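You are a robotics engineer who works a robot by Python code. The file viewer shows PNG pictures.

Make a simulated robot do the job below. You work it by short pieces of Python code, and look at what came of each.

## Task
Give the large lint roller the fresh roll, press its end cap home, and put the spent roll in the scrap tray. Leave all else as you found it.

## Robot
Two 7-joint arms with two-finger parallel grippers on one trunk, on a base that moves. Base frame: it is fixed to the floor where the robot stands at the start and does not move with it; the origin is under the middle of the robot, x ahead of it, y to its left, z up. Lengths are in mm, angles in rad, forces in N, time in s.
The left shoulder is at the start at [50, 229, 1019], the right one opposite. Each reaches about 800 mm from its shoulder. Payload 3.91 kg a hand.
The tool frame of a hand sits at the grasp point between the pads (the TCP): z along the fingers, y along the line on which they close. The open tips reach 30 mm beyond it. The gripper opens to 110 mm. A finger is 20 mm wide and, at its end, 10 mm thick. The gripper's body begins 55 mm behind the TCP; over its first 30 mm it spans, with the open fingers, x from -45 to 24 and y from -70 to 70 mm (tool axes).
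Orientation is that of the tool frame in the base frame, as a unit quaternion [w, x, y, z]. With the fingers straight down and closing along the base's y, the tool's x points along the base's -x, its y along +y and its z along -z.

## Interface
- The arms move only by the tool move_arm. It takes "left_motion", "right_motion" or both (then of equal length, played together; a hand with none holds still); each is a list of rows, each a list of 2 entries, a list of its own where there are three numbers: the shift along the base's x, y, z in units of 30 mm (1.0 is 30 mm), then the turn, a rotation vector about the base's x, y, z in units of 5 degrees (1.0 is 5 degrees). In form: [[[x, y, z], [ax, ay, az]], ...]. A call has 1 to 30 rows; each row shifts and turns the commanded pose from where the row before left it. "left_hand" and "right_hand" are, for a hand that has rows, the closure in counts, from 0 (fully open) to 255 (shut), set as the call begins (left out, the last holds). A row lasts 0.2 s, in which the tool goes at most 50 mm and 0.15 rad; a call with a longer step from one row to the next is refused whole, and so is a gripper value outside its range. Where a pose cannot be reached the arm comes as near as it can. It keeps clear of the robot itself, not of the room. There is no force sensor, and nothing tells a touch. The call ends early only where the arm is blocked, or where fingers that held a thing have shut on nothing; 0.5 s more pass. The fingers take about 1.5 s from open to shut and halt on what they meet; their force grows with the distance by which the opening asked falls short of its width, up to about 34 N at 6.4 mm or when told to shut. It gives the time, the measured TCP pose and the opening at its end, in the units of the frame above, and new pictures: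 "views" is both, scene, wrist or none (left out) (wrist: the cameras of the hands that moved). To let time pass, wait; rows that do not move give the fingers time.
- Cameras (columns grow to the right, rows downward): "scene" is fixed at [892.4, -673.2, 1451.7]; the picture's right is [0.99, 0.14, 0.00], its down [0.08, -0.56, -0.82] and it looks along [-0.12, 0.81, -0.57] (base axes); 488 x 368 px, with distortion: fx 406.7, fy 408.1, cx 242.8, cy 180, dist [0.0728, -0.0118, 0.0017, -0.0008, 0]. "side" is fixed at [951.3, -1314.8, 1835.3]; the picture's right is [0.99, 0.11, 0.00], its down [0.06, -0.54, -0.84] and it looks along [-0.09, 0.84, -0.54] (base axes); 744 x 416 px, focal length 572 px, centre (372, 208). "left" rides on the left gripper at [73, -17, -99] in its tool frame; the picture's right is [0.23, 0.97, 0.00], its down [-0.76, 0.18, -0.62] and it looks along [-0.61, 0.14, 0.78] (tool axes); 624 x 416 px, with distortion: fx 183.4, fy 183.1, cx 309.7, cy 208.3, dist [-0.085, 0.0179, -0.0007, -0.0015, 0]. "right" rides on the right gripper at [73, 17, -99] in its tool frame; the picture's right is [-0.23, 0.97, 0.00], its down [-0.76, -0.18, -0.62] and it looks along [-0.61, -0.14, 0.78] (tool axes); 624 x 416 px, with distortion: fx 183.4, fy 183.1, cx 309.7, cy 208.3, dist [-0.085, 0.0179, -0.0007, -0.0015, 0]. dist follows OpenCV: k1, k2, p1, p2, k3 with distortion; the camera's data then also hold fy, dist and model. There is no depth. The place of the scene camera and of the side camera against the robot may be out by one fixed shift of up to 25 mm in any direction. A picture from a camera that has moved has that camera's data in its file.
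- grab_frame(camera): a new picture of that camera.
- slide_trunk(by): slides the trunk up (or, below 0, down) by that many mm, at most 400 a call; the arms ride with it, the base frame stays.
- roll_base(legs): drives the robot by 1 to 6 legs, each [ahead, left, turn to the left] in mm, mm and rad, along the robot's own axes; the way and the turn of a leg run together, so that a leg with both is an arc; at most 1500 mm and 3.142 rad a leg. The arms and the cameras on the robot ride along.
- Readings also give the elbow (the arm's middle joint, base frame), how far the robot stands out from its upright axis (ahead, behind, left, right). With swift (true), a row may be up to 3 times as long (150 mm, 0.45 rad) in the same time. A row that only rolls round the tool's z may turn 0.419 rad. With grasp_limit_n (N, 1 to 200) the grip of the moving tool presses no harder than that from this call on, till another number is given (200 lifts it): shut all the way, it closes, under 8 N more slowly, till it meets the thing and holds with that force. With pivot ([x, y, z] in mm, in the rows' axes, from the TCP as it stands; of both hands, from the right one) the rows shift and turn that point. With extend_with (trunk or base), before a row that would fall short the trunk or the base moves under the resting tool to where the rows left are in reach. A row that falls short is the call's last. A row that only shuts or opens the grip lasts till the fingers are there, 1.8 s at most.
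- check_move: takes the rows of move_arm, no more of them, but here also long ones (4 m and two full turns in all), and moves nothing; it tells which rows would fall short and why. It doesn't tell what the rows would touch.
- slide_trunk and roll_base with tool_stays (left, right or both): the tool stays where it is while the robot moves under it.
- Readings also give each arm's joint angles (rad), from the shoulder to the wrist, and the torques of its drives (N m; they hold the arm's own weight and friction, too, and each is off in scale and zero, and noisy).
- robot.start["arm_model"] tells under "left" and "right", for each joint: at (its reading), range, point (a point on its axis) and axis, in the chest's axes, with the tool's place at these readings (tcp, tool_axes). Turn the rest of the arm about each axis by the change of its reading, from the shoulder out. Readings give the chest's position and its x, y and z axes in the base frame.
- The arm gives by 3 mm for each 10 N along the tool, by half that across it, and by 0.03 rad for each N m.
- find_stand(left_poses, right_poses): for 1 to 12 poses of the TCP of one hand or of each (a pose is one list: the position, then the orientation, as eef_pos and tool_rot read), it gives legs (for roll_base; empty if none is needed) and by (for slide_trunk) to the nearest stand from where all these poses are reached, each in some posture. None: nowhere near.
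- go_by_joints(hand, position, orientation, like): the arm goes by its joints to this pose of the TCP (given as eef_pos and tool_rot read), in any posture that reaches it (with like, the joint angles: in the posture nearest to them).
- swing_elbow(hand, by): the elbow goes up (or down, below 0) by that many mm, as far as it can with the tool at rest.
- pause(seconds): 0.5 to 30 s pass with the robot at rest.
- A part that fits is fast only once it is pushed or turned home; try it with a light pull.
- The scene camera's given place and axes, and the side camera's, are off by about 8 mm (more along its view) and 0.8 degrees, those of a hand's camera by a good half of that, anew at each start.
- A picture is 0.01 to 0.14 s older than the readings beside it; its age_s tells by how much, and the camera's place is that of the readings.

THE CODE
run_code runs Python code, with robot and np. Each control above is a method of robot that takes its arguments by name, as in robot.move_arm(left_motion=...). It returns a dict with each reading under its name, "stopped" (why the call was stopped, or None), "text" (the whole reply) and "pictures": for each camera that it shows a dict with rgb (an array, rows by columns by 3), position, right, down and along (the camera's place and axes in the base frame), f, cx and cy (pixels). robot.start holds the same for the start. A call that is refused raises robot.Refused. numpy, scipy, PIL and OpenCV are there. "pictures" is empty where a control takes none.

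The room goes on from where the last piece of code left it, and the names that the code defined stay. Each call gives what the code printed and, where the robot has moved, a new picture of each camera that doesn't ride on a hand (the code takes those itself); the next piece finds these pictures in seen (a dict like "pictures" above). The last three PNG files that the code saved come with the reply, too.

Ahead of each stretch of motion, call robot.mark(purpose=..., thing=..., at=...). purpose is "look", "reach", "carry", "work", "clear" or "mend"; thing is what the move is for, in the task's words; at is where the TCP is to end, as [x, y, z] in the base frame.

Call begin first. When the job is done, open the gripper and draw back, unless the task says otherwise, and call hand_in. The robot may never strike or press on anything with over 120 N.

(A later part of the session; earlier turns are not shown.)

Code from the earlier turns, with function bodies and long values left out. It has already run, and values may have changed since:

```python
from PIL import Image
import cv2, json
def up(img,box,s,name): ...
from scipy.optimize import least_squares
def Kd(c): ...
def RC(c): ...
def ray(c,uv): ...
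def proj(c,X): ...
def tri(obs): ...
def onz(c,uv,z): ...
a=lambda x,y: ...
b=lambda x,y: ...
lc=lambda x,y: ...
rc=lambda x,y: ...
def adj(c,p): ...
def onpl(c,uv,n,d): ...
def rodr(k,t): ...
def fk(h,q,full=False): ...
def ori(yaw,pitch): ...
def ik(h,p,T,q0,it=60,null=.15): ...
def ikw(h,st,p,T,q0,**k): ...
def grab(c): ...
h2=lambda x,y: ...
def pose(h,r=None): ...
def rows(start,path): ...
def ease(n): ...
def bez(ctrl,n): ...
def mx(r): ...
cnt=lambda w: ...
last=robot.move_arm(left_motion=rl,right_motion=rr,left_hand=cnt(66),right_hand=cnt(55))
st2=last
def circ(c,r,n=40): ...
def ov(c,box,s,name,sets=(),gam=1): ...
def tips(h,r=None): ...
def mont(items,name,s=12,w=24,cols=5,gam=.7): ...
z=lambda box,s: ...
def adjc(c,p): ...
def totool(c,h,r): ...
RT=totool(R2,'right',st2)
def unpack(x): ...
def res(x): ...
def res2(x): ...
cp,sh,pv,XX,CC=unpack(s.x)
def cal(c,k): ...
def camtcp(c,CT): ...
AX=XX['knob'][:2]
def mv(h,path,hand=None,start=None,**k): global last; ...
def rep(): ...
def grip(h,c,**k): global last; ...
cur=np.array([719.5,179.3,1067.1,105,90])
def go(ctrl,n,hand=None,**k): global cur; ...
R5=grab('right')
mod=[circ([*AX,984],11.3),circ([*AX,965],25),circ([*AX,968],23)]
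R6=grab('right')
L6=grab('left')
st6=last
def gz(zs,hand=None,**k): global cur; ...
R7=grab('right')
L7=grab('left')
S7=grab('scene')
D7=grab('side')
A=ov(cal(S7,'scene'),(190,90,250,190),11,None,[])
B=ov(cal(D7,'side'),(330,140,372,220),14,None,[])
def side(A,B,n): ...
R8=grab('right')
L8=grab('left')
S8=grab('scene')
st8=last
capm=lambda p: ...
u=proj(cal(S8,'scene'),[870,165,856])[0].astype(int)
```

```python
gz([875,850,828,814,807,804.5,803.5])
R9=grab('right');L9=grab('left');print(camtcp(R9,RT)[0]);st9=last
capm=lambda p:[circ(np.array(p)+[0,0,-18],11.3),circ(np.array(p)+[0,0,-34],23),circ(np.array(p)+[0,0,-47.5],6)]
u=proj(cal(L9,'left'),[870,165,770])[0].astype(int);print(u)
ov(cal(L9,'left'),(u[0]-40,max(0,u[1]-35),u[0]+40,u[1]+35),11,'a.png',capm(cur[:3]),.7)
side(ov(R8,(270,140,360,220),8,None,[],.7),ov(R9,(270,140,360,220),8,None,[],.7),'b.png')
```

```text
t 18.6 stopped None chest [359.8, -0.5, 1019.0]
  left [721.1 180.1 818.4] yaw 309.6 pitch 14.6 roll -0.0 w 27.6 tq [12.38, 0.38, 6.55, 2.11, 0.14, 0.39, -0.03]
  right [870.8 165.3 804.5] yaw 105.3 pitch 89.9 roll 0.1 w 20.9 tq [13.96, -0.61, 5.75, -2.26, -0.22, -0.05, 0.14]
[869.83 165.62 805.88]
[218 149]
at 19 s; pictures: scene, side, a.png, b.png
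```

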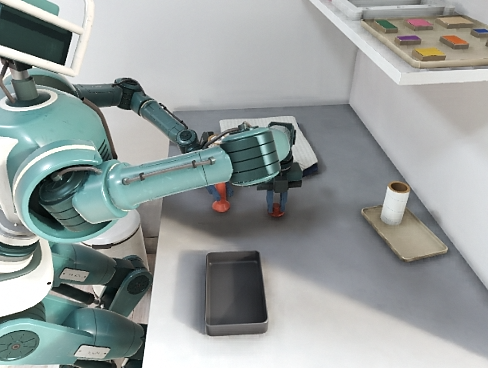

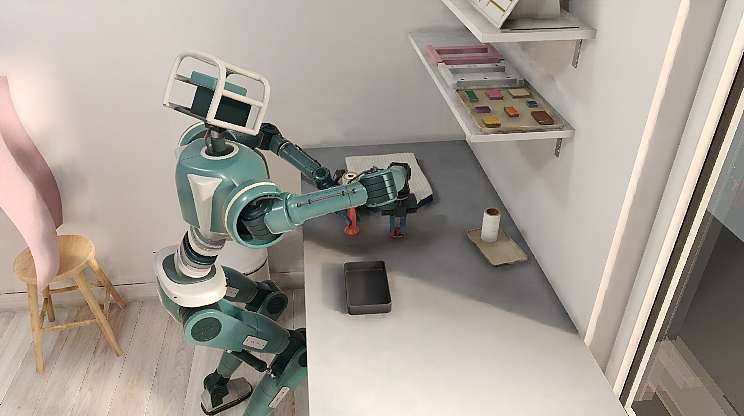

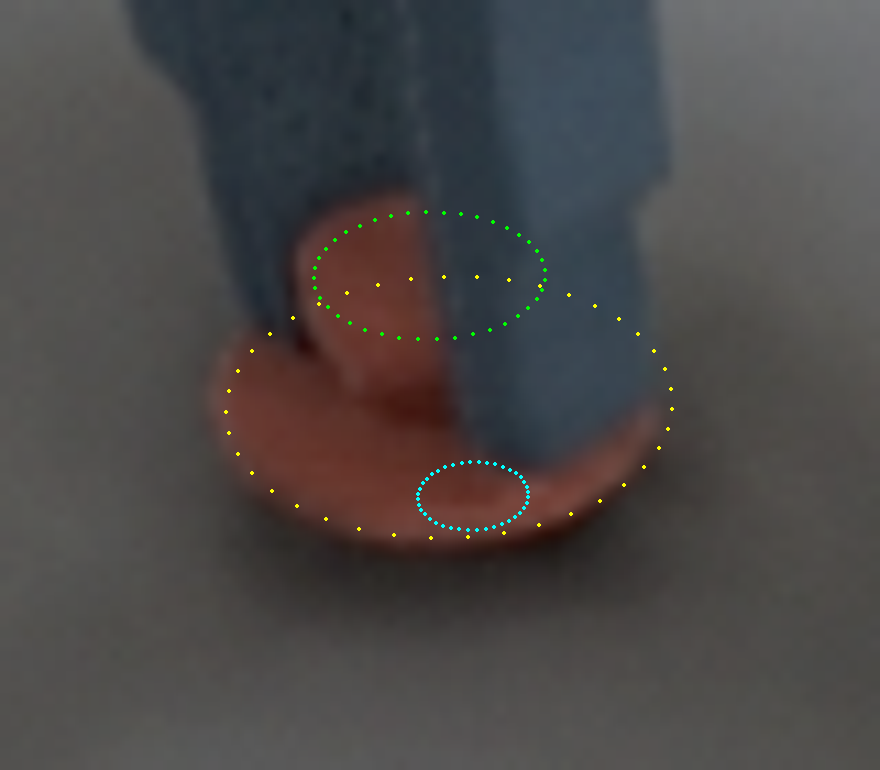

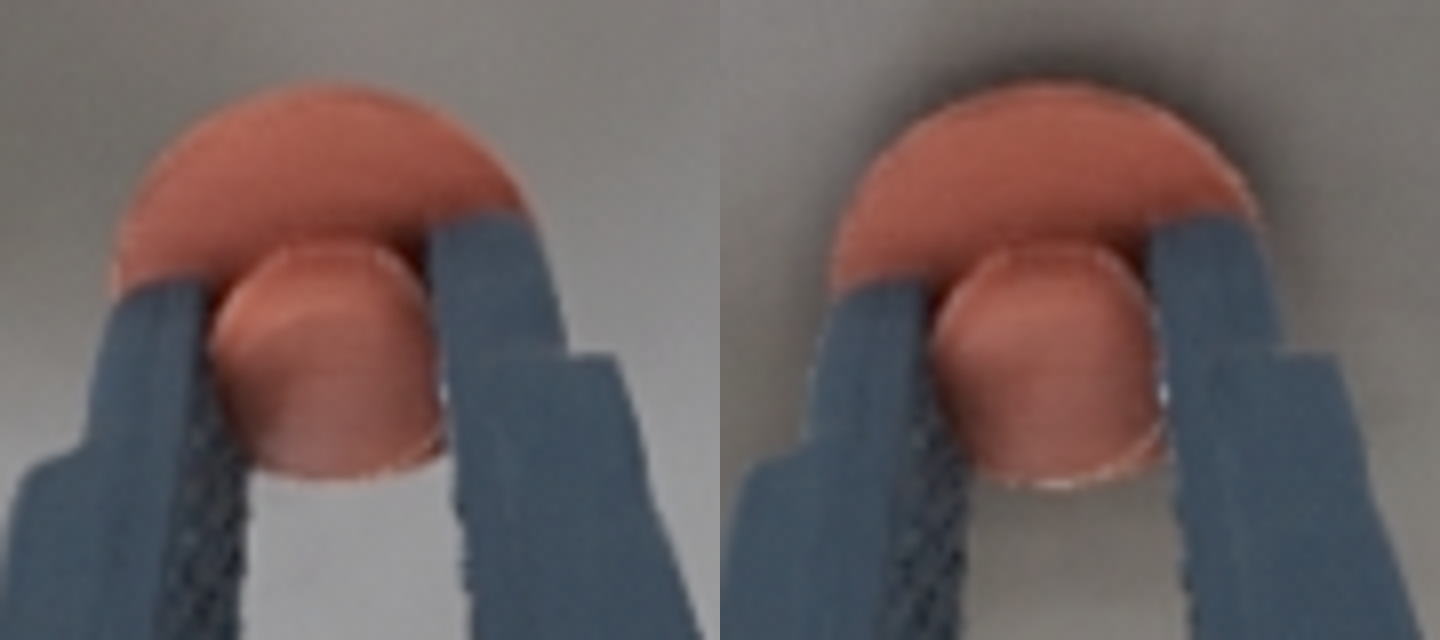

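```python
def greg(h,q):
    P_,T_,ps,ax=fk(h,q,True);g=np.array([0,0,-9.81]);cols=[]
    for X,nj in((ps[3],3),(ps[5],5),(P_-T_[:,2]*90,7)):
        cols.append([np.dot(ax[i],np.cross((X-ps[i])/1000,-g)) if i<nj else 0 for i in range(7)])
    J=np.cross(ax,(P_-ps)/1000)
    return np.array(cols).T,J
free=[robot.start,st2,st8]
def fitg():
    global gm,go_
    A=np.vstack([np.c_[greg('right',r_['right_joint angles'])[0],np.eye(7)] for r_ in free]);y=np.concatenate([r_['right_joint torques'] for r_ in free])
    A2=np.vstack([A,np.c_[np.zeros((7,3)),np.eye(7)*.5]]);x=np.linalg.lstsq(A2,np.r_[y,np.zeros(7)],rcond=None)[0];gm,go_=x[:3],x[3:];return (y-A@x).reshape(-1,7)
def force(r_=None):
    r_=r_ or last;G,J=greg('right',r_['right_joint angles']);d=np.array(r_['right_joint torques'])-G@gm-go_
    w=1/np.array([.5,.5,.25,.25,.08,.08,.08]);F=np.linalg.lstsq(-J*w[:,None],d*w,rcond=None)[0];return F,d
print(fitg(),gm,go_)
for r_ in(st2,st6,st8,st9):print(force(r_))
```

```text
[[-0.09 -0.14 -0.01 -0.13  0.01 -0.03  0.01]
 [-0.11 -0.28 -0.   -0.09  0.02  0.01 -0.03]
 [ 0.23  0.44  0.    0.14 -0.05  0.03  0.03]] [  1.95 -22.84  24.9 ] [ 0.1   0.09 -0.05 -0.3  -0.07  0.06  0.09]
(array([ 0.08, -0.03, -0.01]), array([-0.11, -0.28, -0.  , -0.09,  0.02,  0.01, -0.03]))
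(array([ 0.68, -0.22,  3.09]), array([-1.44, -0.23, -0.67,  0.6 ,  0.17,  0.02,  0.  ]))
(array([ 0.04,  0.28, -0.2 ]), array([ 0.23,  0.44,  0.  ,  0.14, -0.05,  0.03,  0.03]))
(array([-0.79,  0.04,  1.08]), array([-0.26, -0.02, -0.2 ,  0.01, -0.15, -0.09,  0.05]))
at 19 s; pictures: none, as the robot has not moved
```

```python
gz([802.5]);print(force())
if force()[0][2]>2:
    robot.mark(purpose='clear',thing='end cap',at=[870,165,802.5])
    grip('right',cnt(48));print(force())
    R10=grab('right');L10=grab('left')
    ov(cal(L10,'left'),(u[0]-40,max(0,u[1]-35),u[0]+40,u[1]+35),11,'a.png',capm(cur[:3]),.7)
    side(ov(R9,(270,140,360,220),8,None,[],.7),ov(R10,(270,140,360,220),8,None,[],.7),'b.png')
```

```text
t 19.1 stopped None chest [359.7, -0.5, 1019.1]
  left [721.  180.  818.5] yaw 309.6 pitch 14.6 roll -0.0 w 27.6 tq [12.58, 0.53, 6.44, 2.1, 0.13, 0.41, -0.02]
  right [869.6 163.7 803.7] yaw 105.3 pitch 89.9 roll 0.1 w 20.9 tq [13.58, -0.52, 5.56, -2.62, -0.06, 0.09, 0.11]
(array([-0.07,  0.48,  0.88]), array([-0.61,  0.07, -0.41, -0.36,  0.  ,  0.07,  0.02]))
at 19 s; pictures: scene, side
```

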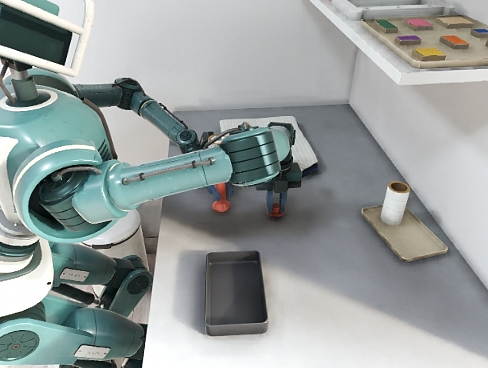

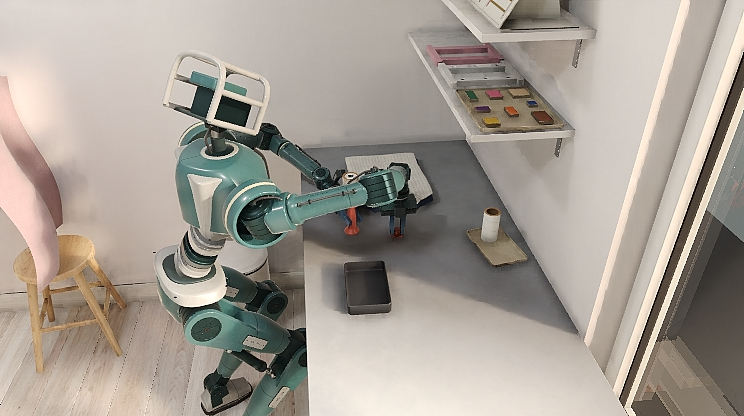

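```python
L10=grab('left');R10=grab('right')
def shift(A,B,box):
    f=lambda c:cv2.cvtColor(c['rgb'],cv2.COLOR_RGB2GRAY).astype(np.float32)
    t=f(A)[box[1]:box[3],box[0]:box[2]];W=np.array([[1,0,box[0]],[0,1,box[1]]],np.float32)
    cc,W=cv2.findTransformECC(t,f(B),W,cv2.MOTION_TRANSLATION,(3,100,1e-5),None,1);return (W[:,2]-box[:2]).round(2),round(cc,3)
print(shift(L9,L10,(192,128,243,166)),shift(L9,L10,(170,70,245,130)),shift(L9,L10,(290,60,380,170)))
print(camtcp(R10,RT)[0],shift(R9,R10,(295,148,335,200)))
for r_ in(st8,st9,last):
    p_,T_=fk('right',r_['right_joint angles']);print(np.array(r_['chest axes']).T@p_+r_['chest position'])
up(R10['rgb'],(0,0,624,416),2,'a.png')
```

```text
(array([1.4 , 0.26]), 0.963) (array([1.62, 0.61]), 0.992) (array([-0.01, -0.  ]), 0.996)
[869.86 165.   803.33] (array([0.01, 0.01]), 0.996)
[869.93 164.67 889.43]
[869.41 165.32 805.15]
[868.63 164.02 804.18]
at 19 s; pictures: a.png
```

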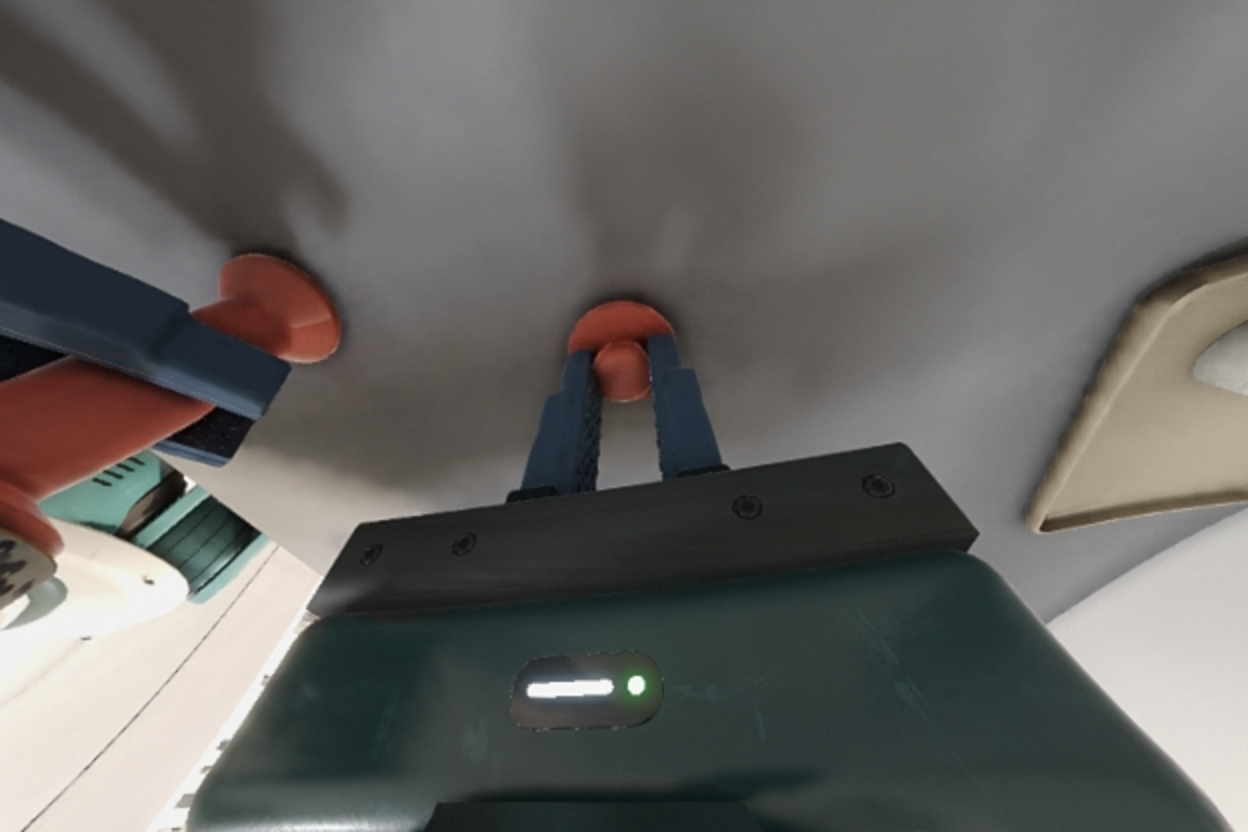

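```python
ov(cal(R10,'right'),(90,110,190,200),10,'a.png',[circ([*AX,757],24.5),circ([*AX,754],24.5)],.6)
print(shift(R9,R10,(105,122,175,175)))
print(proj(cal(R10,'right'),[[*AX,757],[*AX,758],[AX[0]+1,AX[1],757],[AX[0],AX[1]+1,757]]))
print(proj(cal(L10,'left'),[[870,165,770],[870,165,769],[869,165,770],[870,164,770]]))
```

```text
(array([ 0.17, -0.9 ]), 0.992)
[[143.07 155.79]
 [142.26 156.25]
 [144.13 155.8 ]
 [142.51 154.7 ]]
[[218.67 149.46]
 [218.8  150.13]
 [219.11 149.9 ]
 [219.43 149.19]]
at 19 s; pictures: a.png
```

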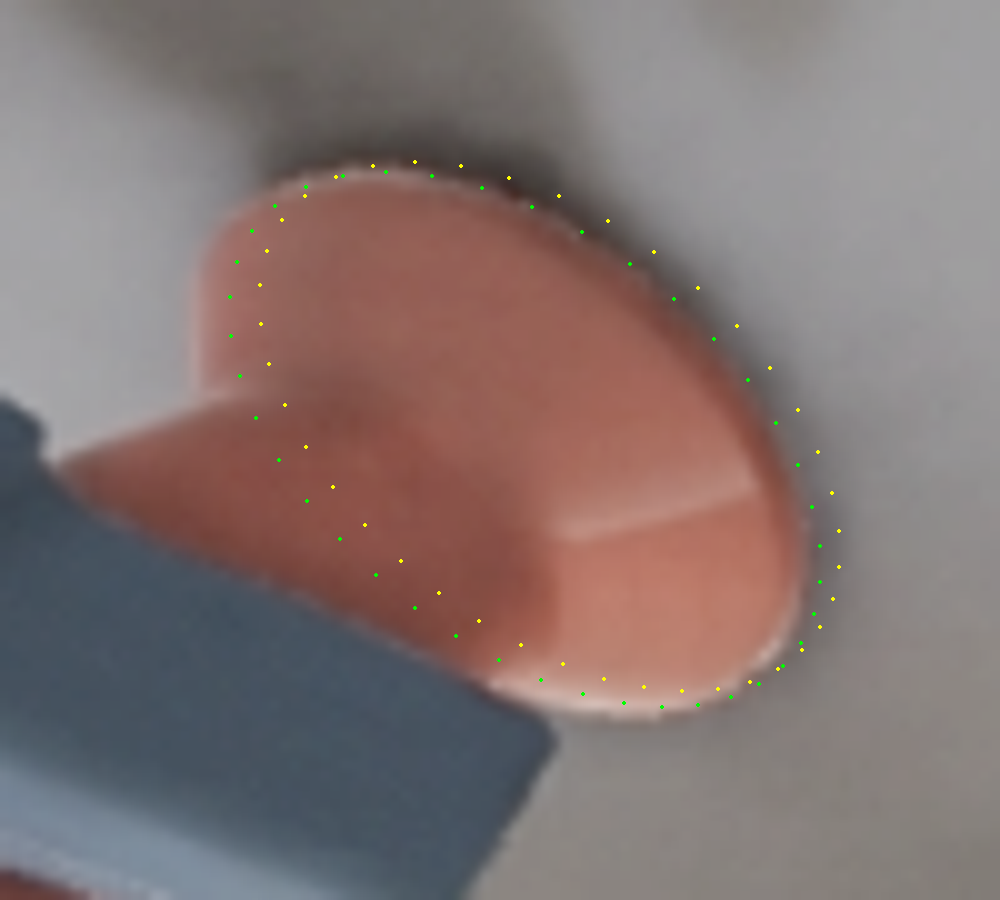

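```python
robot.mark(purpose='clear',thing='end cap',at=[870,165,802.5])
grip('right',cnt(44));print(force())
R11=grab('right');L11=grab('left');print(camtcp(R11,RT)[0]);free.append(last);st11=last
side(ov(L10,(180,115,260,185),8,None,[],.7),ov(L11,(180,115,260,185),8,None,[],.7),'a.png')
side(ov(R10,(270,140,360,220),8,None,[],.7),ov(R11,(270,140,360,220),8,None,[],.7),'b.png')
```

```text
t 19.8 stopped None chest [359.8, -0.5, 1019.0]
  left [721.  180.1 818.4] yaw 309.6 pitch 14.7 roll 0.0 w 27.6 tq [12.53, 0.46, 6.53, 1.98, 0.15, 0.39, -0.04]
  right [869.6 163.7 803.6] yaw 105.3 pitch 89.9 roll 0.1 w 44.1 tq [14.09, -0.48, 6.0, -2.45, -0.11, 0.07, 0.12]
(array([-0.1 ,  0.37, -0.23]), array([-0.1 ,  0.11,  0.03, -0.19, -0.05,  0.05,  0.03]))
[869.84 164.87 803.25]
at 20 s; pictures: scene, side, a.png, b.png
```

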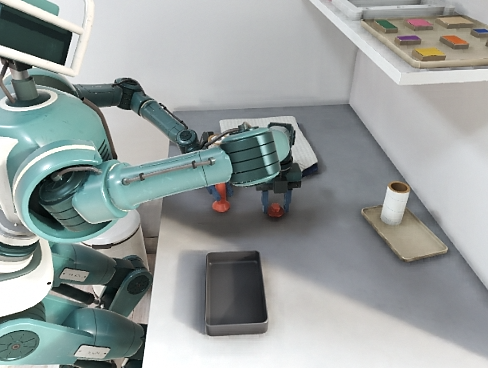

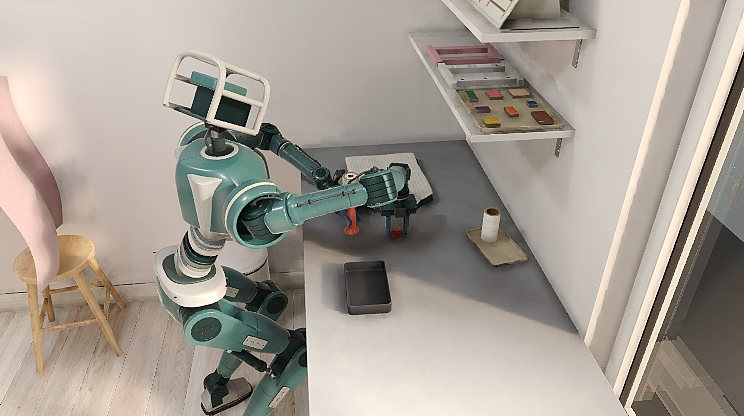

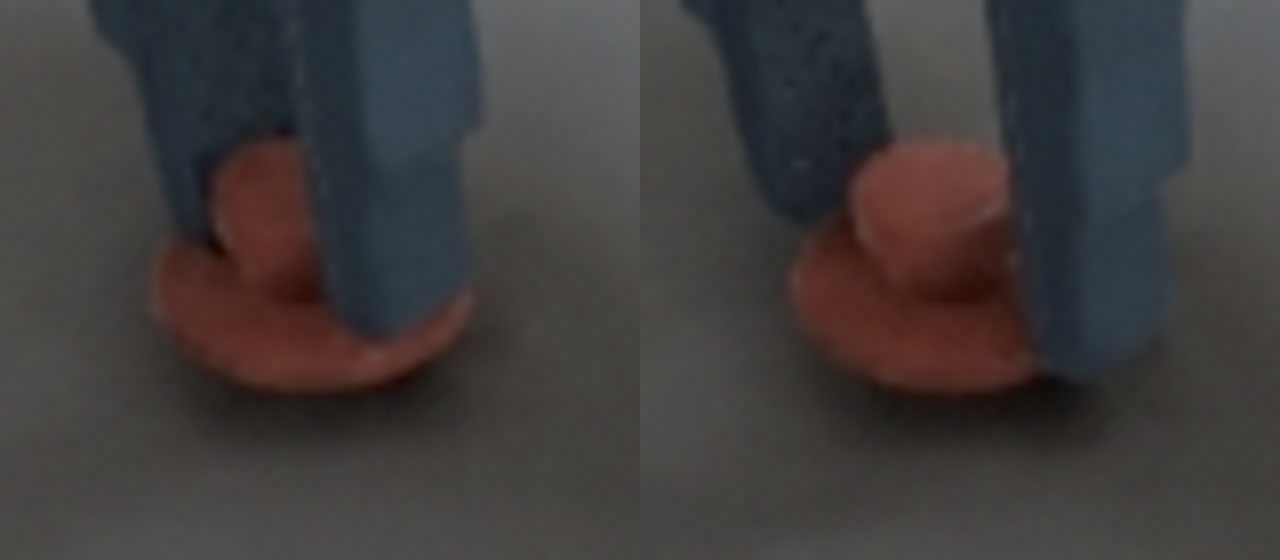

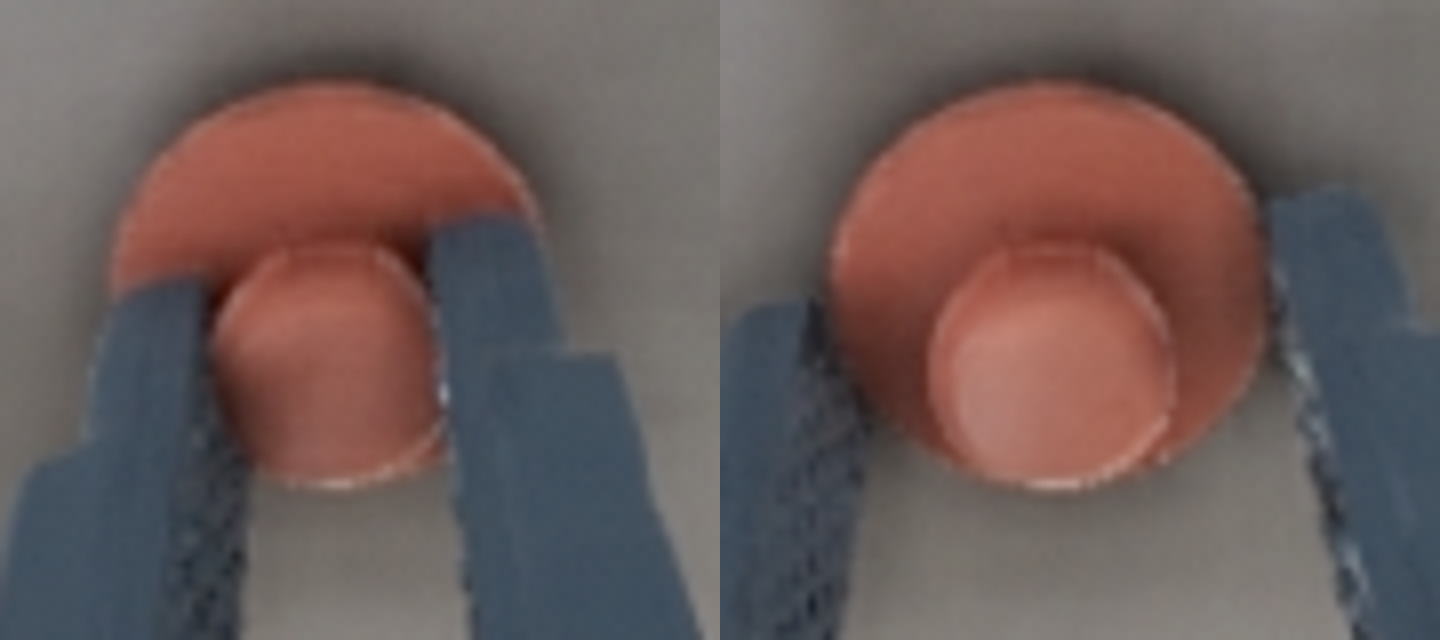

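```python
def boxpts(x,y,z_,n=(5,11,5)):
    return np.array(np.meshgrid(np.linspace(*x,n[0]),np.linspace(*y,n[1]),np.linspace(*z_,n[2]))).reshape(3,-1).T
def handpts(w,h='right'):
    s_=1 if h=='right' else -1
    return np.vstack([boxpts((-10,10),(w/2,w/2+14),(-55,30),(3,2,12)),boxpts((-10,10),(-w/2-14,-w/2),(-55,30),(3,2,12)),boxpts((-45,24),(-72,72),(-110,-55),(6,13,5)),boxpts((-45,45),(-45,45),(-230,-110),(6,6,8)),boxpts((58,100),(s_*17-18,s_*17+18),(-128,-88),(4,4,4))])
from scipy.spatial import cKDTree
def cyl(X,c,r,z0,z1):
    dr=np.linalg.norm(X[:,:2]-c,axis=1)-r;dz=np.maximum(z0-X[:,2],X[:,2]-z1)
    return np.where((dr<0)&(dz<0),np.maximum(dr,dz),np.hypot(np.maximum(dr,0),np.maximum(dz,0))).min()
def clear(path,w,extra=None):
    p,T=pose('left');tr=cKDTree(p+handpts(28,'left')@T.T);H=handpts(w)
    if extra is not None:H=np.vstack([H,extra])
    for p,T in path:
        X=p+H@T.T;print(p.round(),'roller %.0f cap %.0f left %.0f fresh %.0f minz %.0f'%(cyl(X,AX,25.3,757,966),cyl(X,np.array([869,164]),11.5,757,786),tr.query(X)[0].min(),cyl(X,np.array([1162,186]),25.5,757,863),X[:,2].min()))
def chk(path):
    r_=rows((cur[:3],ori(cur[3],cur[4])),path);print(mx(r_),robot.check_move(right_motion=r_)['text'])
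gr=np.r_[722.4,177,947]
ctrl=[[872,162,960,105,90],[880,125,1080,105,60],[745,95,1090,105,50],[*(gr-ori(105,50)[:,2]*70),105,50],[*gr,105,50]]
path=bez([cur]+ctrl,17);clear(path,76);chk(path)
```

```text
[870. 164. 829.] roller 48 cap 28 left 56 fresh 191 minz 799
[871. 162. 861.] roller 49 cap 52 left 58 fresh 197 minz 831
[870. 158. 897.] roller 50 cap 85 left 73 fresh 210 minz 866
[867. 153. 933.] roller 56 cap 118 left 100 fresh 223 minz 902
[860. 147. 967.] roller 63 cap 151 left 129 fresh 238 minz 936
[850. 139. 997.] roller 55 cap 179 left 139 fresh 259 minz 965
[ 835.  133. 1020.] roller 53 cap 202 left 141 fresh 283 minz 988
[ 818.  127. 1035.] roller 56 cap 218 left 142 fresh 306 minz 1004
[ 799.  124. 1041.] roller 58 cap 225 left 138 fresh 327 minz 1011
[ 780.  124. 1040.] roller 54 cap 226 left 130 fresh 344 minz 1009
[ 763.  127. 1031.] roller 43 cap 221 left 118 fresh 355 minz 1001
[ 749.  133. 1018.] roller 30 cap 211 left 102 fresh 358 minz 988
[ 739.  141. 1002.] roller 17 cap 199 left 84 fresh 357 minz 972
[732. 151. 985.] roller 10 cap 187 left 66 fresh 354 minz 955
[727. 161. 969.] roller 12 cap 176 left 51 fresh 350 minz 940
[724. 170. 957.] roller 12 cap 168 left 40 fresh 347 minz 927
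[722. 177. 947.] roller 13 cap 162 left 33 fresh 345 minz 918
(np.float64(36.61951239194139), np.float64(0.09013887027556122)) every row is in reach
at 20 s; pictures: scene, side
```

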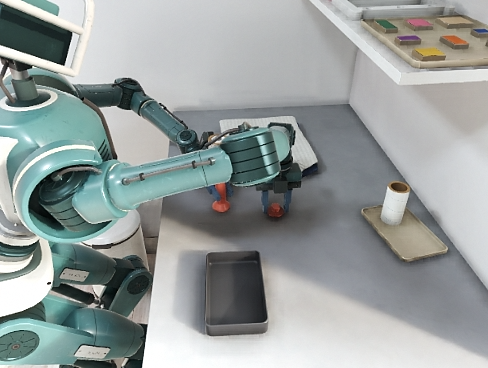

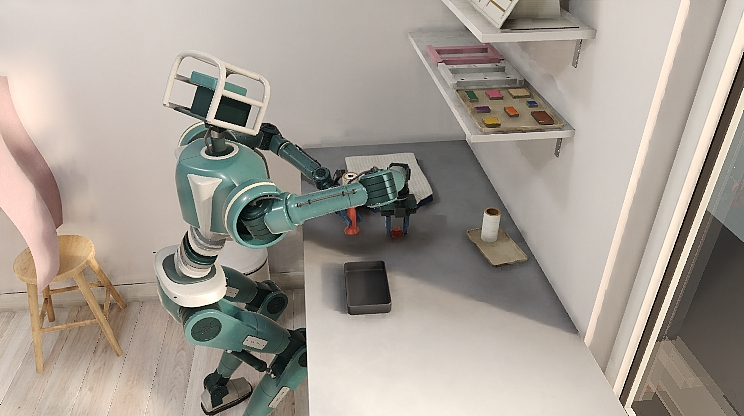

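```python
ctrl[2][0]=735
robot.mark(purpose='reach',thing='spent roll',at=gr.tolist())
go(ctrl,18,cnt(80));print(force())
R12=grab('right');L12=grab('left');st12=last;print(camtcp(R12,RT)[0],shift(L10,L12,(290,60,380,170)))
mod=[circ([*AX,965],25),circ([*AX,965],18),circ([*AX,965],8)]
ov(cal(R12,'right'),(230,110,400,270),7,'a.png',mod+[tips('right')],.7)
```

```text
t 23.9 stopped None chest [359.7, -0.5, 1018.6]
  left [721.  180.1 818.4] yaw 309.6 pitch 14.6 roll -0.0 w 27.6 tq [12.14, 0.43, 6.54, 1.95, 0.12, 0.41, -0.05]
  right [721.9 176.4 947. ] yaw 105.0 pitch 50.3 roll -0.1 w 79.6 tq [9.11, -2.56, 5.91, -2.93, -0.19, -0.65, 0.15]
(array([34.39, 77.03, 11.  ]), array([ -6.2 ,  -8.85, -11.37,   4.74,   0.14,  14.88,   0.06]))
[721.38 177.08 947.44] (array([-0.02, -0.01]), 0.989)
at 24 s; pictures: scene, side, a.png
```

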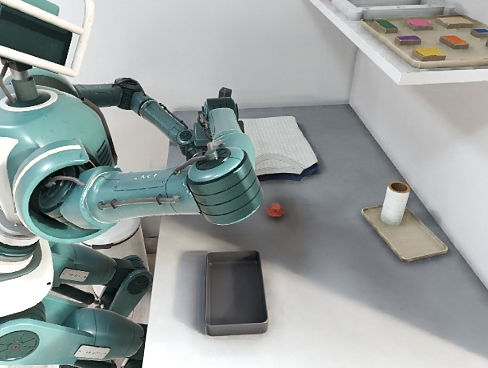

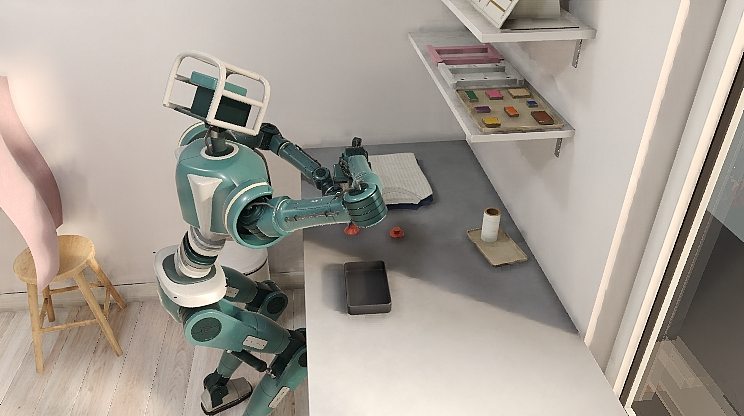

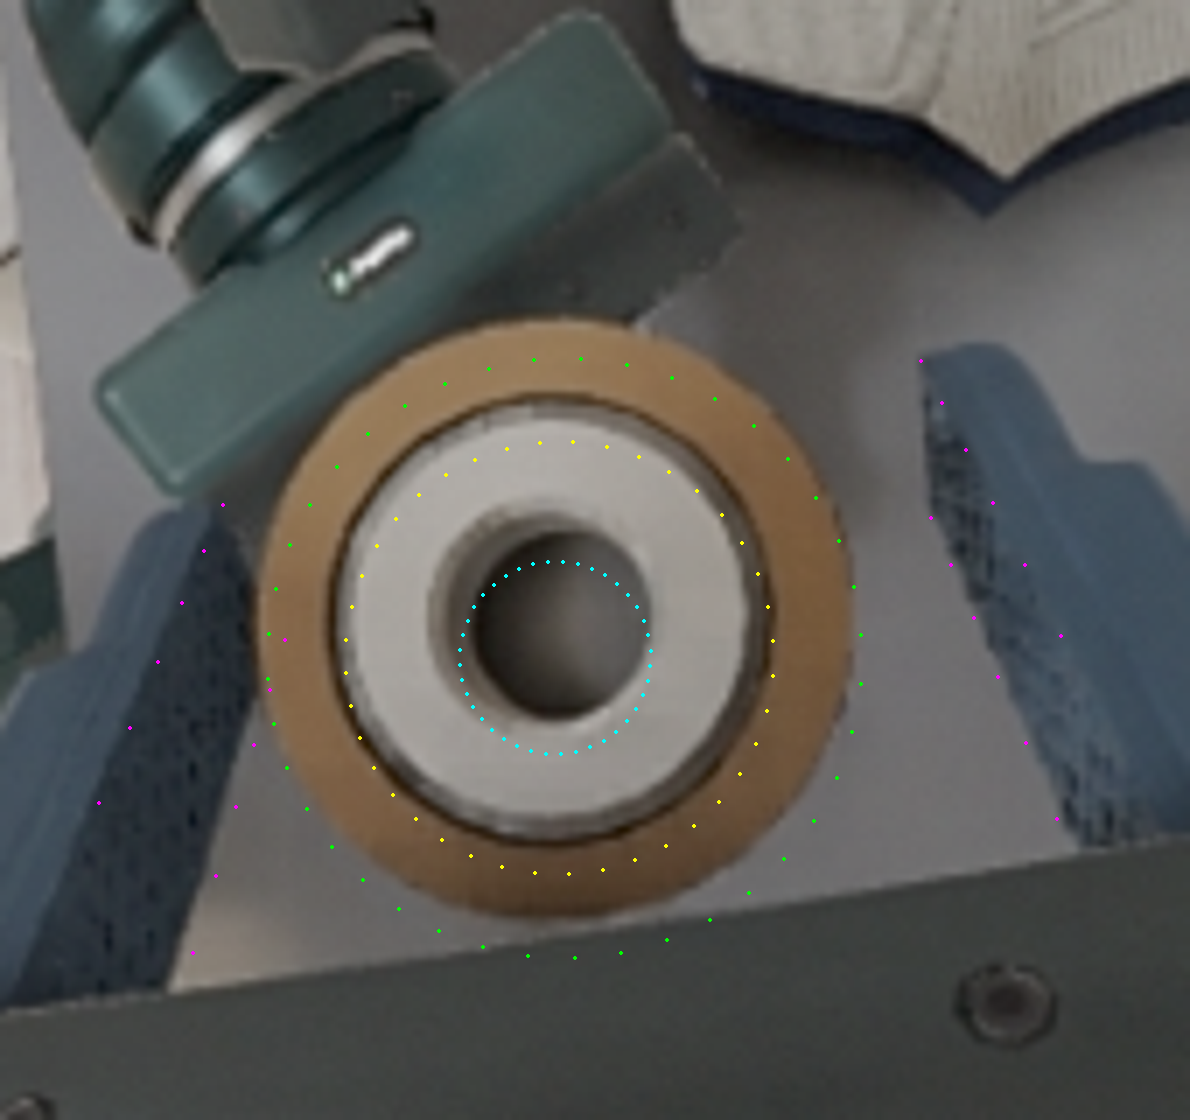

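```python
free.append(last);print(fitg(),gm,go_)
c=cal(R12,'right')
for n in('shC','shC2','shFL','tabFL','tanL','tanN','ftop'):print(n,proj(c,XX[n]))
mont([(c,proj(c,XX[n])[0],n) for n in('shC','shC2','shFL','tabFL','tanL')]+[(cal(R7,'right'),proj(cal(R7,'right'),XX[n])[0],n) for n in('shC','shC2','trFL','tanN','tanL')]+[(cal(R5,'right'),proj(cal(R5,'right'),XX[n])[0],n) for n in('shC','shC2','trFL','tanN','tanL')],'a.png')
from scipy.ndimage import map_coordinates,gaussian_filter
def fitcirc(c,cen,r,sr=2.5,ang=None,sign=0,ch=None,it=4,verbose=True):
    img=c['rgb'].astype(float);cen=np.array(cen,float)
    chs=[img[...,k] for k in range(3)] if ch is None else [img@np.array(ch)]
    ang=np.radians(np.arange(0,360,4) if ang is None else ang)
    for k in range(it):
        dr=np.linspace(-sr,sr,41);E=[]
        for t in ang:
            d=np.array([np.cos(t),np.sin(t),0]);uv=proj(c,cen+np.outer(r+dr,d))
            g=[np.gradient(gaussian_filter(map_coordinates(I,[uv[:,1],uv[:,0]],order=1),2,mode='nearest')) for I in chs]
            g=np.linalg.norm(g,axis=0) if sign==0 else sign*np.sum(g,0)
            E.append((cen+(r+dr[g.argmax()])*d)[:2])
        E=np.array(E);s_=least_squares(lambda x:np.linalg.norm(E-x[:2],axis=1)-x[2],[*cen[:2],r],loss='cauchy',f_scale=.25)
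        cen[:2]=s_.x[:2];r=s_.x[2];sr=max(1.0,sr*.6)
    return cen.round(2),round(r,2),round(np.median(abs(s_.fun)),2)
g=onz(c,(230+553/7-.5,110+618/7-.5),965)
print(fitcirc(c,g,25.2,ch=[1,0,-1],sign=-1),fitcirc(c,g,18.8,1,sign=1),fitcirc(c,g,16.7,1,sign=-1))
c7=cal(R7,'right');print(fitcirc(c7,[*AX,965],25,ang=np.arange(10,200,4),ch=[1,0,-1],sign=-1))
print(fitcirc(cal(S7,'scene'),[*AX,965],25,4,ch=[1,0,-1],sign=-1))
```

```text
[[-0.14 -0.17 -0.07  0.01  0.05  0.02 -0.  ]
 [ 0.11 -0.1  -0.05 -0.06 -0.04  0.06 -0.04]
 [ 0.28  0.58  0.    0.24  0.02  0.06  0.02]
 [-0.07  0.16  0.07 -0.07  0.01  0.03  0.02]
 [-0.28 -0.41  0.08 -0.25 -0.07 -0.17  0.05]] [2.3  1.14 0.82] [-0.37  0.26  0.15 -0.52 -0.12  0.04  0.1 ]
shC [[374.32 136.56]]
shC2 [[469.12 116.58]]
shFL [[296.57 -47.41]]
tabFL [[208.91 -66.64]]
tanL [[574.62 212.21]]
tanN [[655.24 340.54]]
ftop [[1498.83  278.76]]
(array([721.08, 180.09, 965.  ]), np.float64(25.09), np.float64(0.1)) (array([721.14, 180.03, 965.  ]), np.float64(18.97), np.float64(0.05)) (array([721.15, 180.18, 965.  ]), np.float64(16.47), np.float64(0.1))
(array([722.92, 177.21, 965.  ]), np.float64(24.98), np.float64(0.15))
(array([722.63, 173.81, 965.  ]), np.float64(25.77), np.float64(0.39))
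at 24 s; pictures: a.png
```

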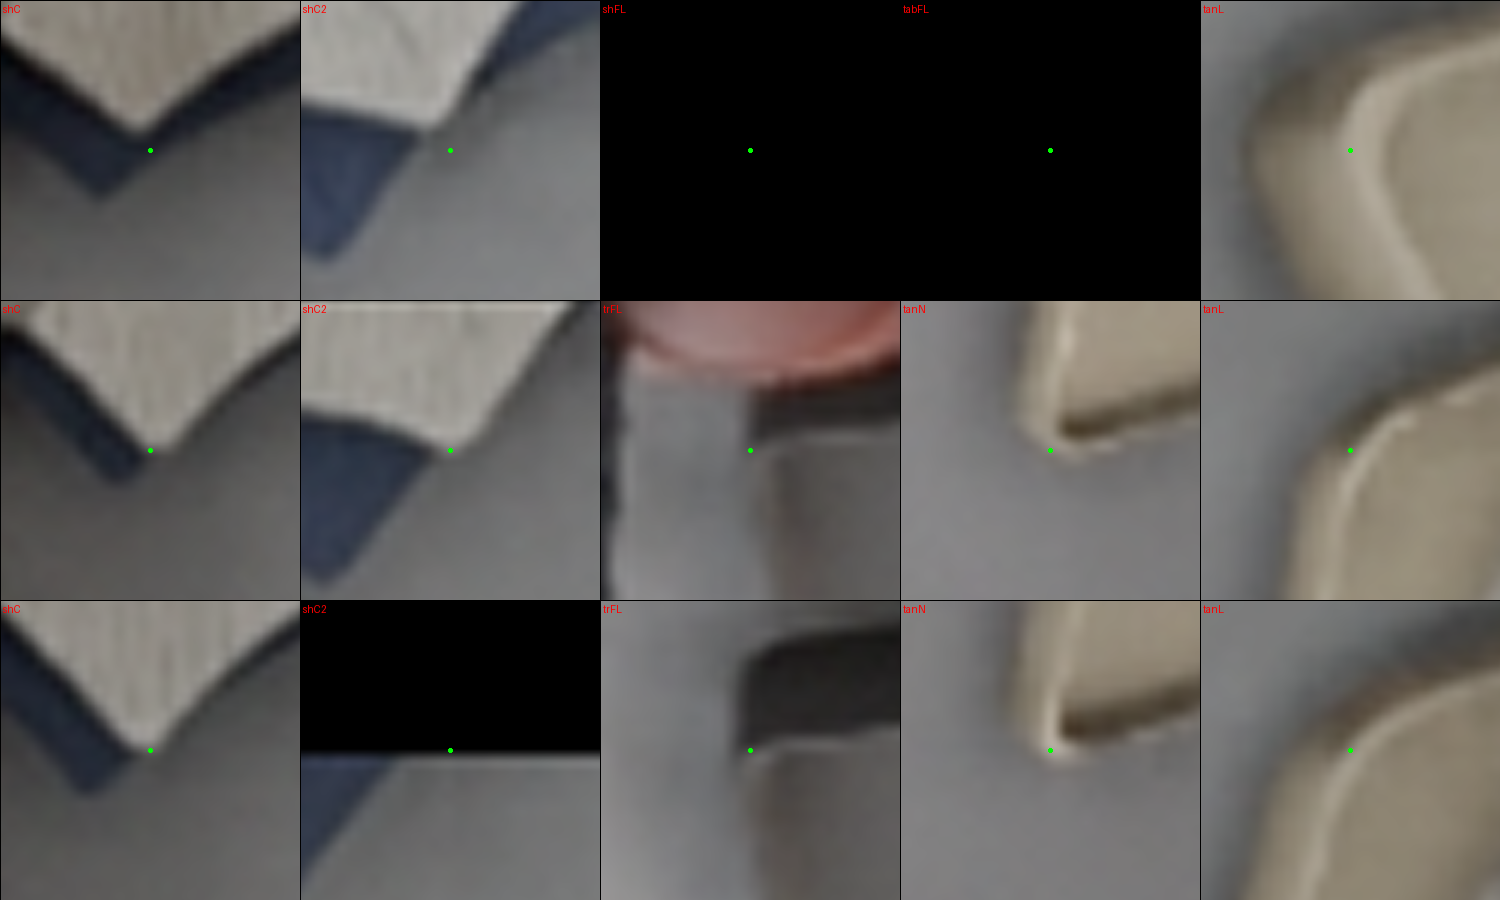

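```python
grip('right',255,grasp_limit_n=18);print(force());R13=grab('right');st13=last
if 44<last['right_gripper_width']<54:
    robot.mark(purpose='work',thing='spent roll',at=[722.4,177,1068])
    gz([951,958,968,982,998,1014,1030,1046,1060,1068]);print(force())
R14=grab('right');L14=grab('left');S14=grab('scene');st14=last;print(camtcp(R14,RT)[0])
side(ov(R13,(250,140,370,260),6,None,[],.7),ov(R14,(250,140,370,260),6,None,[],.6),'a.png')
up(L14['rgb'],(0,0,624,416),2,'b.png')
```

```text
t 25.6 stopped None chest [359.8, -0.5, 1018.6]
  left [721.1 180.1 818.4] yaw 309.6 pitch 14.7 roll 0.0 w 27.6 tq [12.74, 0.18, 6.38, 2.02, 0.16, 0.35, -0.01]
  right [722.1 176.6 947.4] yaw 105.0 pitch 49.9 roll -0.1 w 49.0 tq [9.53, -2.15, 6.0, -2.63, -0.17, -0.58, 0.08]
(array([-0.23, -0.39, -0.25]), array([ 0.16,  0.02,  0.16,  0.03, -0.05, -0.1 , -0.02]))
t 28.0 stopped None chest [360.8, 0.4, 1020.9]
  left [721.1 180.1 818.5] yaw 309.6 pitch 14.6 roll -0.0 w 27.6 tq [12.57, 0.68, 6.25, 2.07, 0.15, 0.34, -0.01]
  right [ 722.9  177.1 1069.1] yaw 105.0 pitch 49.9 roll -0.1 w 49.0 tq [9.31, -2.71, 5.83, -4.02, -0.08, -0.67, 0.13]
(array([-0.32, -0.94, -0.38]), array([ 0.21, -0.21,  0.21, -0.06,  0.01, -0.19,  0.03]))
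[ 725.16  176.95 1068.77]
at 28 s; pictures: scene, side, a.png, b.png
```

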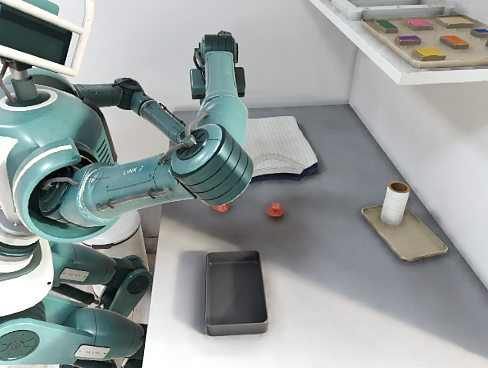

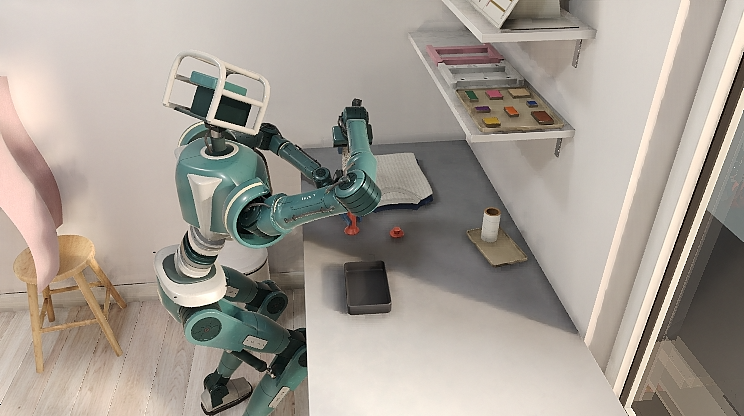

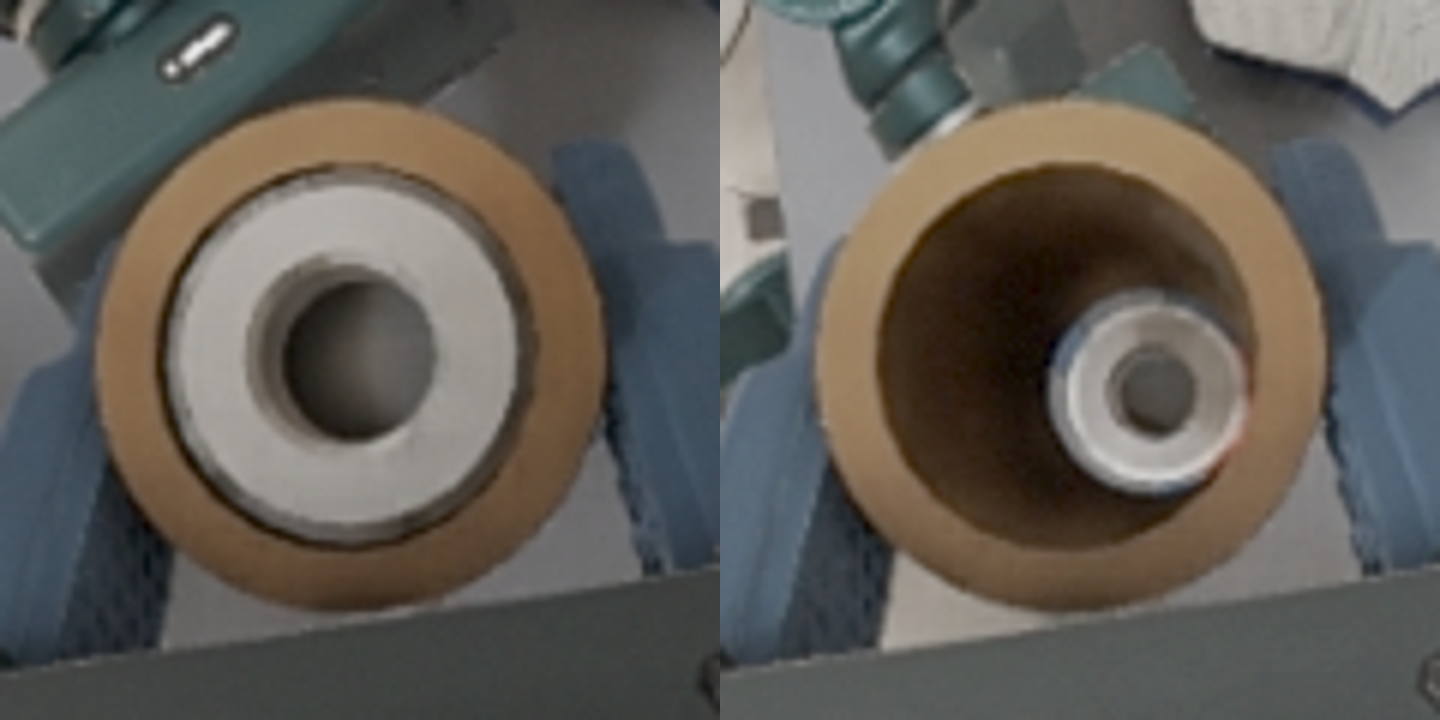

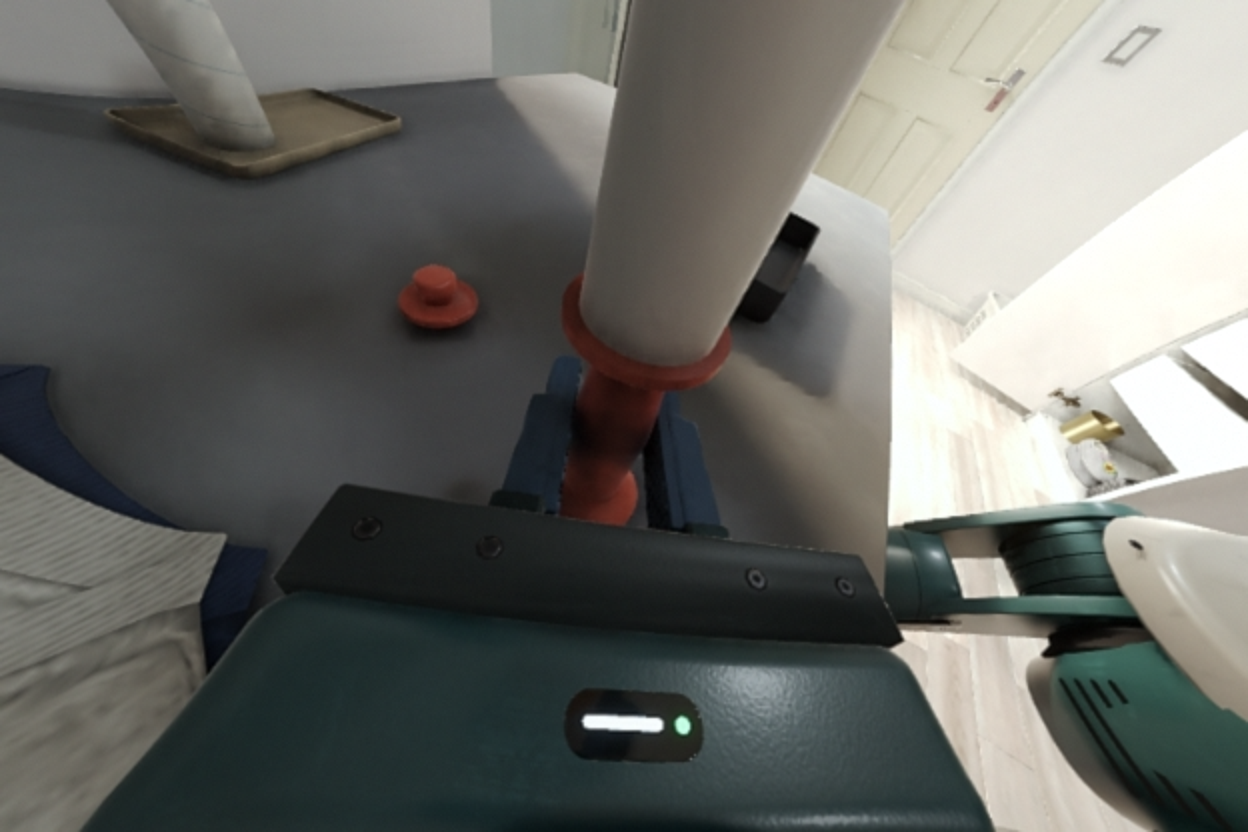

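```python
ctrl=[[770,20,1085,105,50],[807,-113,1060,105,50],[807,-113,930,105,50],[807,-113,847,105,50]]
path=bez([cur]+ctrl,15)+[(np.array([807,-113,843.5]),ori(105,50)),(np.array([807,-113,842.]),ori(105,50))]
T=ori(105,50);rollp=np.vstack([circ([0,0,z_],25.3,16) for z_ in(-83,-60,-30,0,18)])@T
clear(path[:7],49,rollp);chk(path)
def run(path,end,hand=None,**k):
    global cur
    r_=mv('right',path,hand,start=(cur[:3].copy(),ori(cur[3],cur[4])),**k);cur=np.array(end,float);print(force());return r_
```

```text
[ 730.  152. 1070.] roller 21 cap 226 left 80 fresh 396 minz 987
[ 739.  121. 1072.] roller 24 cap 226 left 107 fresh 396 minz 989
[ 750.   86. 1072.] roller 50 cap 229 left 139 fresh 394 minz 989
[ 760.   49. 1069.] roller 85 cap 233 left 174 fresh 393 minz 986
[ 771.   13. 1061.] roller 121 cap 240 left 192 fresh 394 minz 978
[ 781.  -20. 1049.] roller 155 cap 246 left 205 fresh 397 minz 966
[ 789.  -49. 1031.] roller 185 cap 251 left 216 fresh 400 minz 948
(np.float64(38.616202144566465), np.float64(1.1469946298344823e-15)) every row is in reach
at 28 s; pictures: scene, side
```

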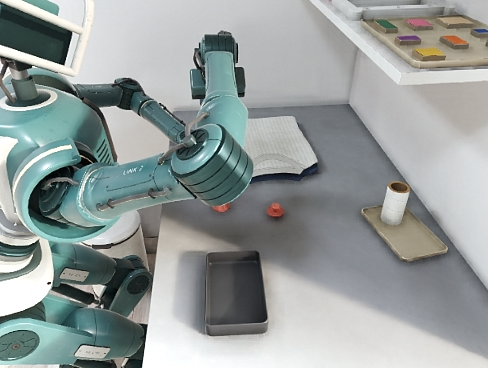

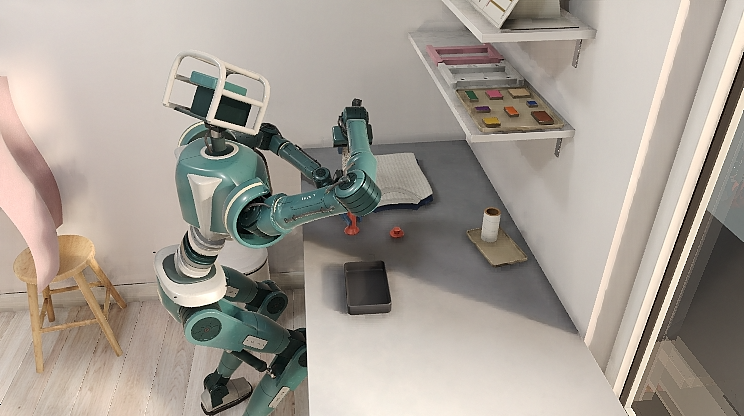

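```python
free.append(last);fitg()
robot.mark(purpose='carry',thing='spent roll',at=[807,-113,842])
run(path,[807,-113,842,105,50])
R15=grab('right');L15=grab('left');print(camtcp(R15,RT)[0],shift(R14,R15,(262,150,320,200)),last['right_joint angles'])
ov(R15,(0,0,624,416),2,'a.png',[],.7)
ov(L15,(340,60,440,180),8,'b.png',[],.7)
```

```text
t 31.6 stopped None chest [360.6, 0.3, 1020.6]
  left [720.9 180.1 818.6] yaw 309.8 pitch 14.7 roll -0.0 w 27.6 tq [12.36, 0.08, 6.37, 2.04, 0.12, 0.37, -0.02]
  right [ 806.8 -113.3  843.3] yaw 105.0 pitch 49.9 roll -0.1 w 49.0 tq [0.39, -6.04, 4.38, -0.08, 0.06, -0.25, 0.03]
(array([-1.13, -0.17,  3.82]), array([-0.53,  0.46, -1.11, -0.88, -0.32,  0.06, -0.08]))
[ 806.67 -112.86  843.96] (array([8.17, 1.75]), 0.608) [2.274, 2.117, -2.126, 2.21, -1.225, 1.436, -0.974]
at 32 s; pictures: scene, side, a.png, b.png
```

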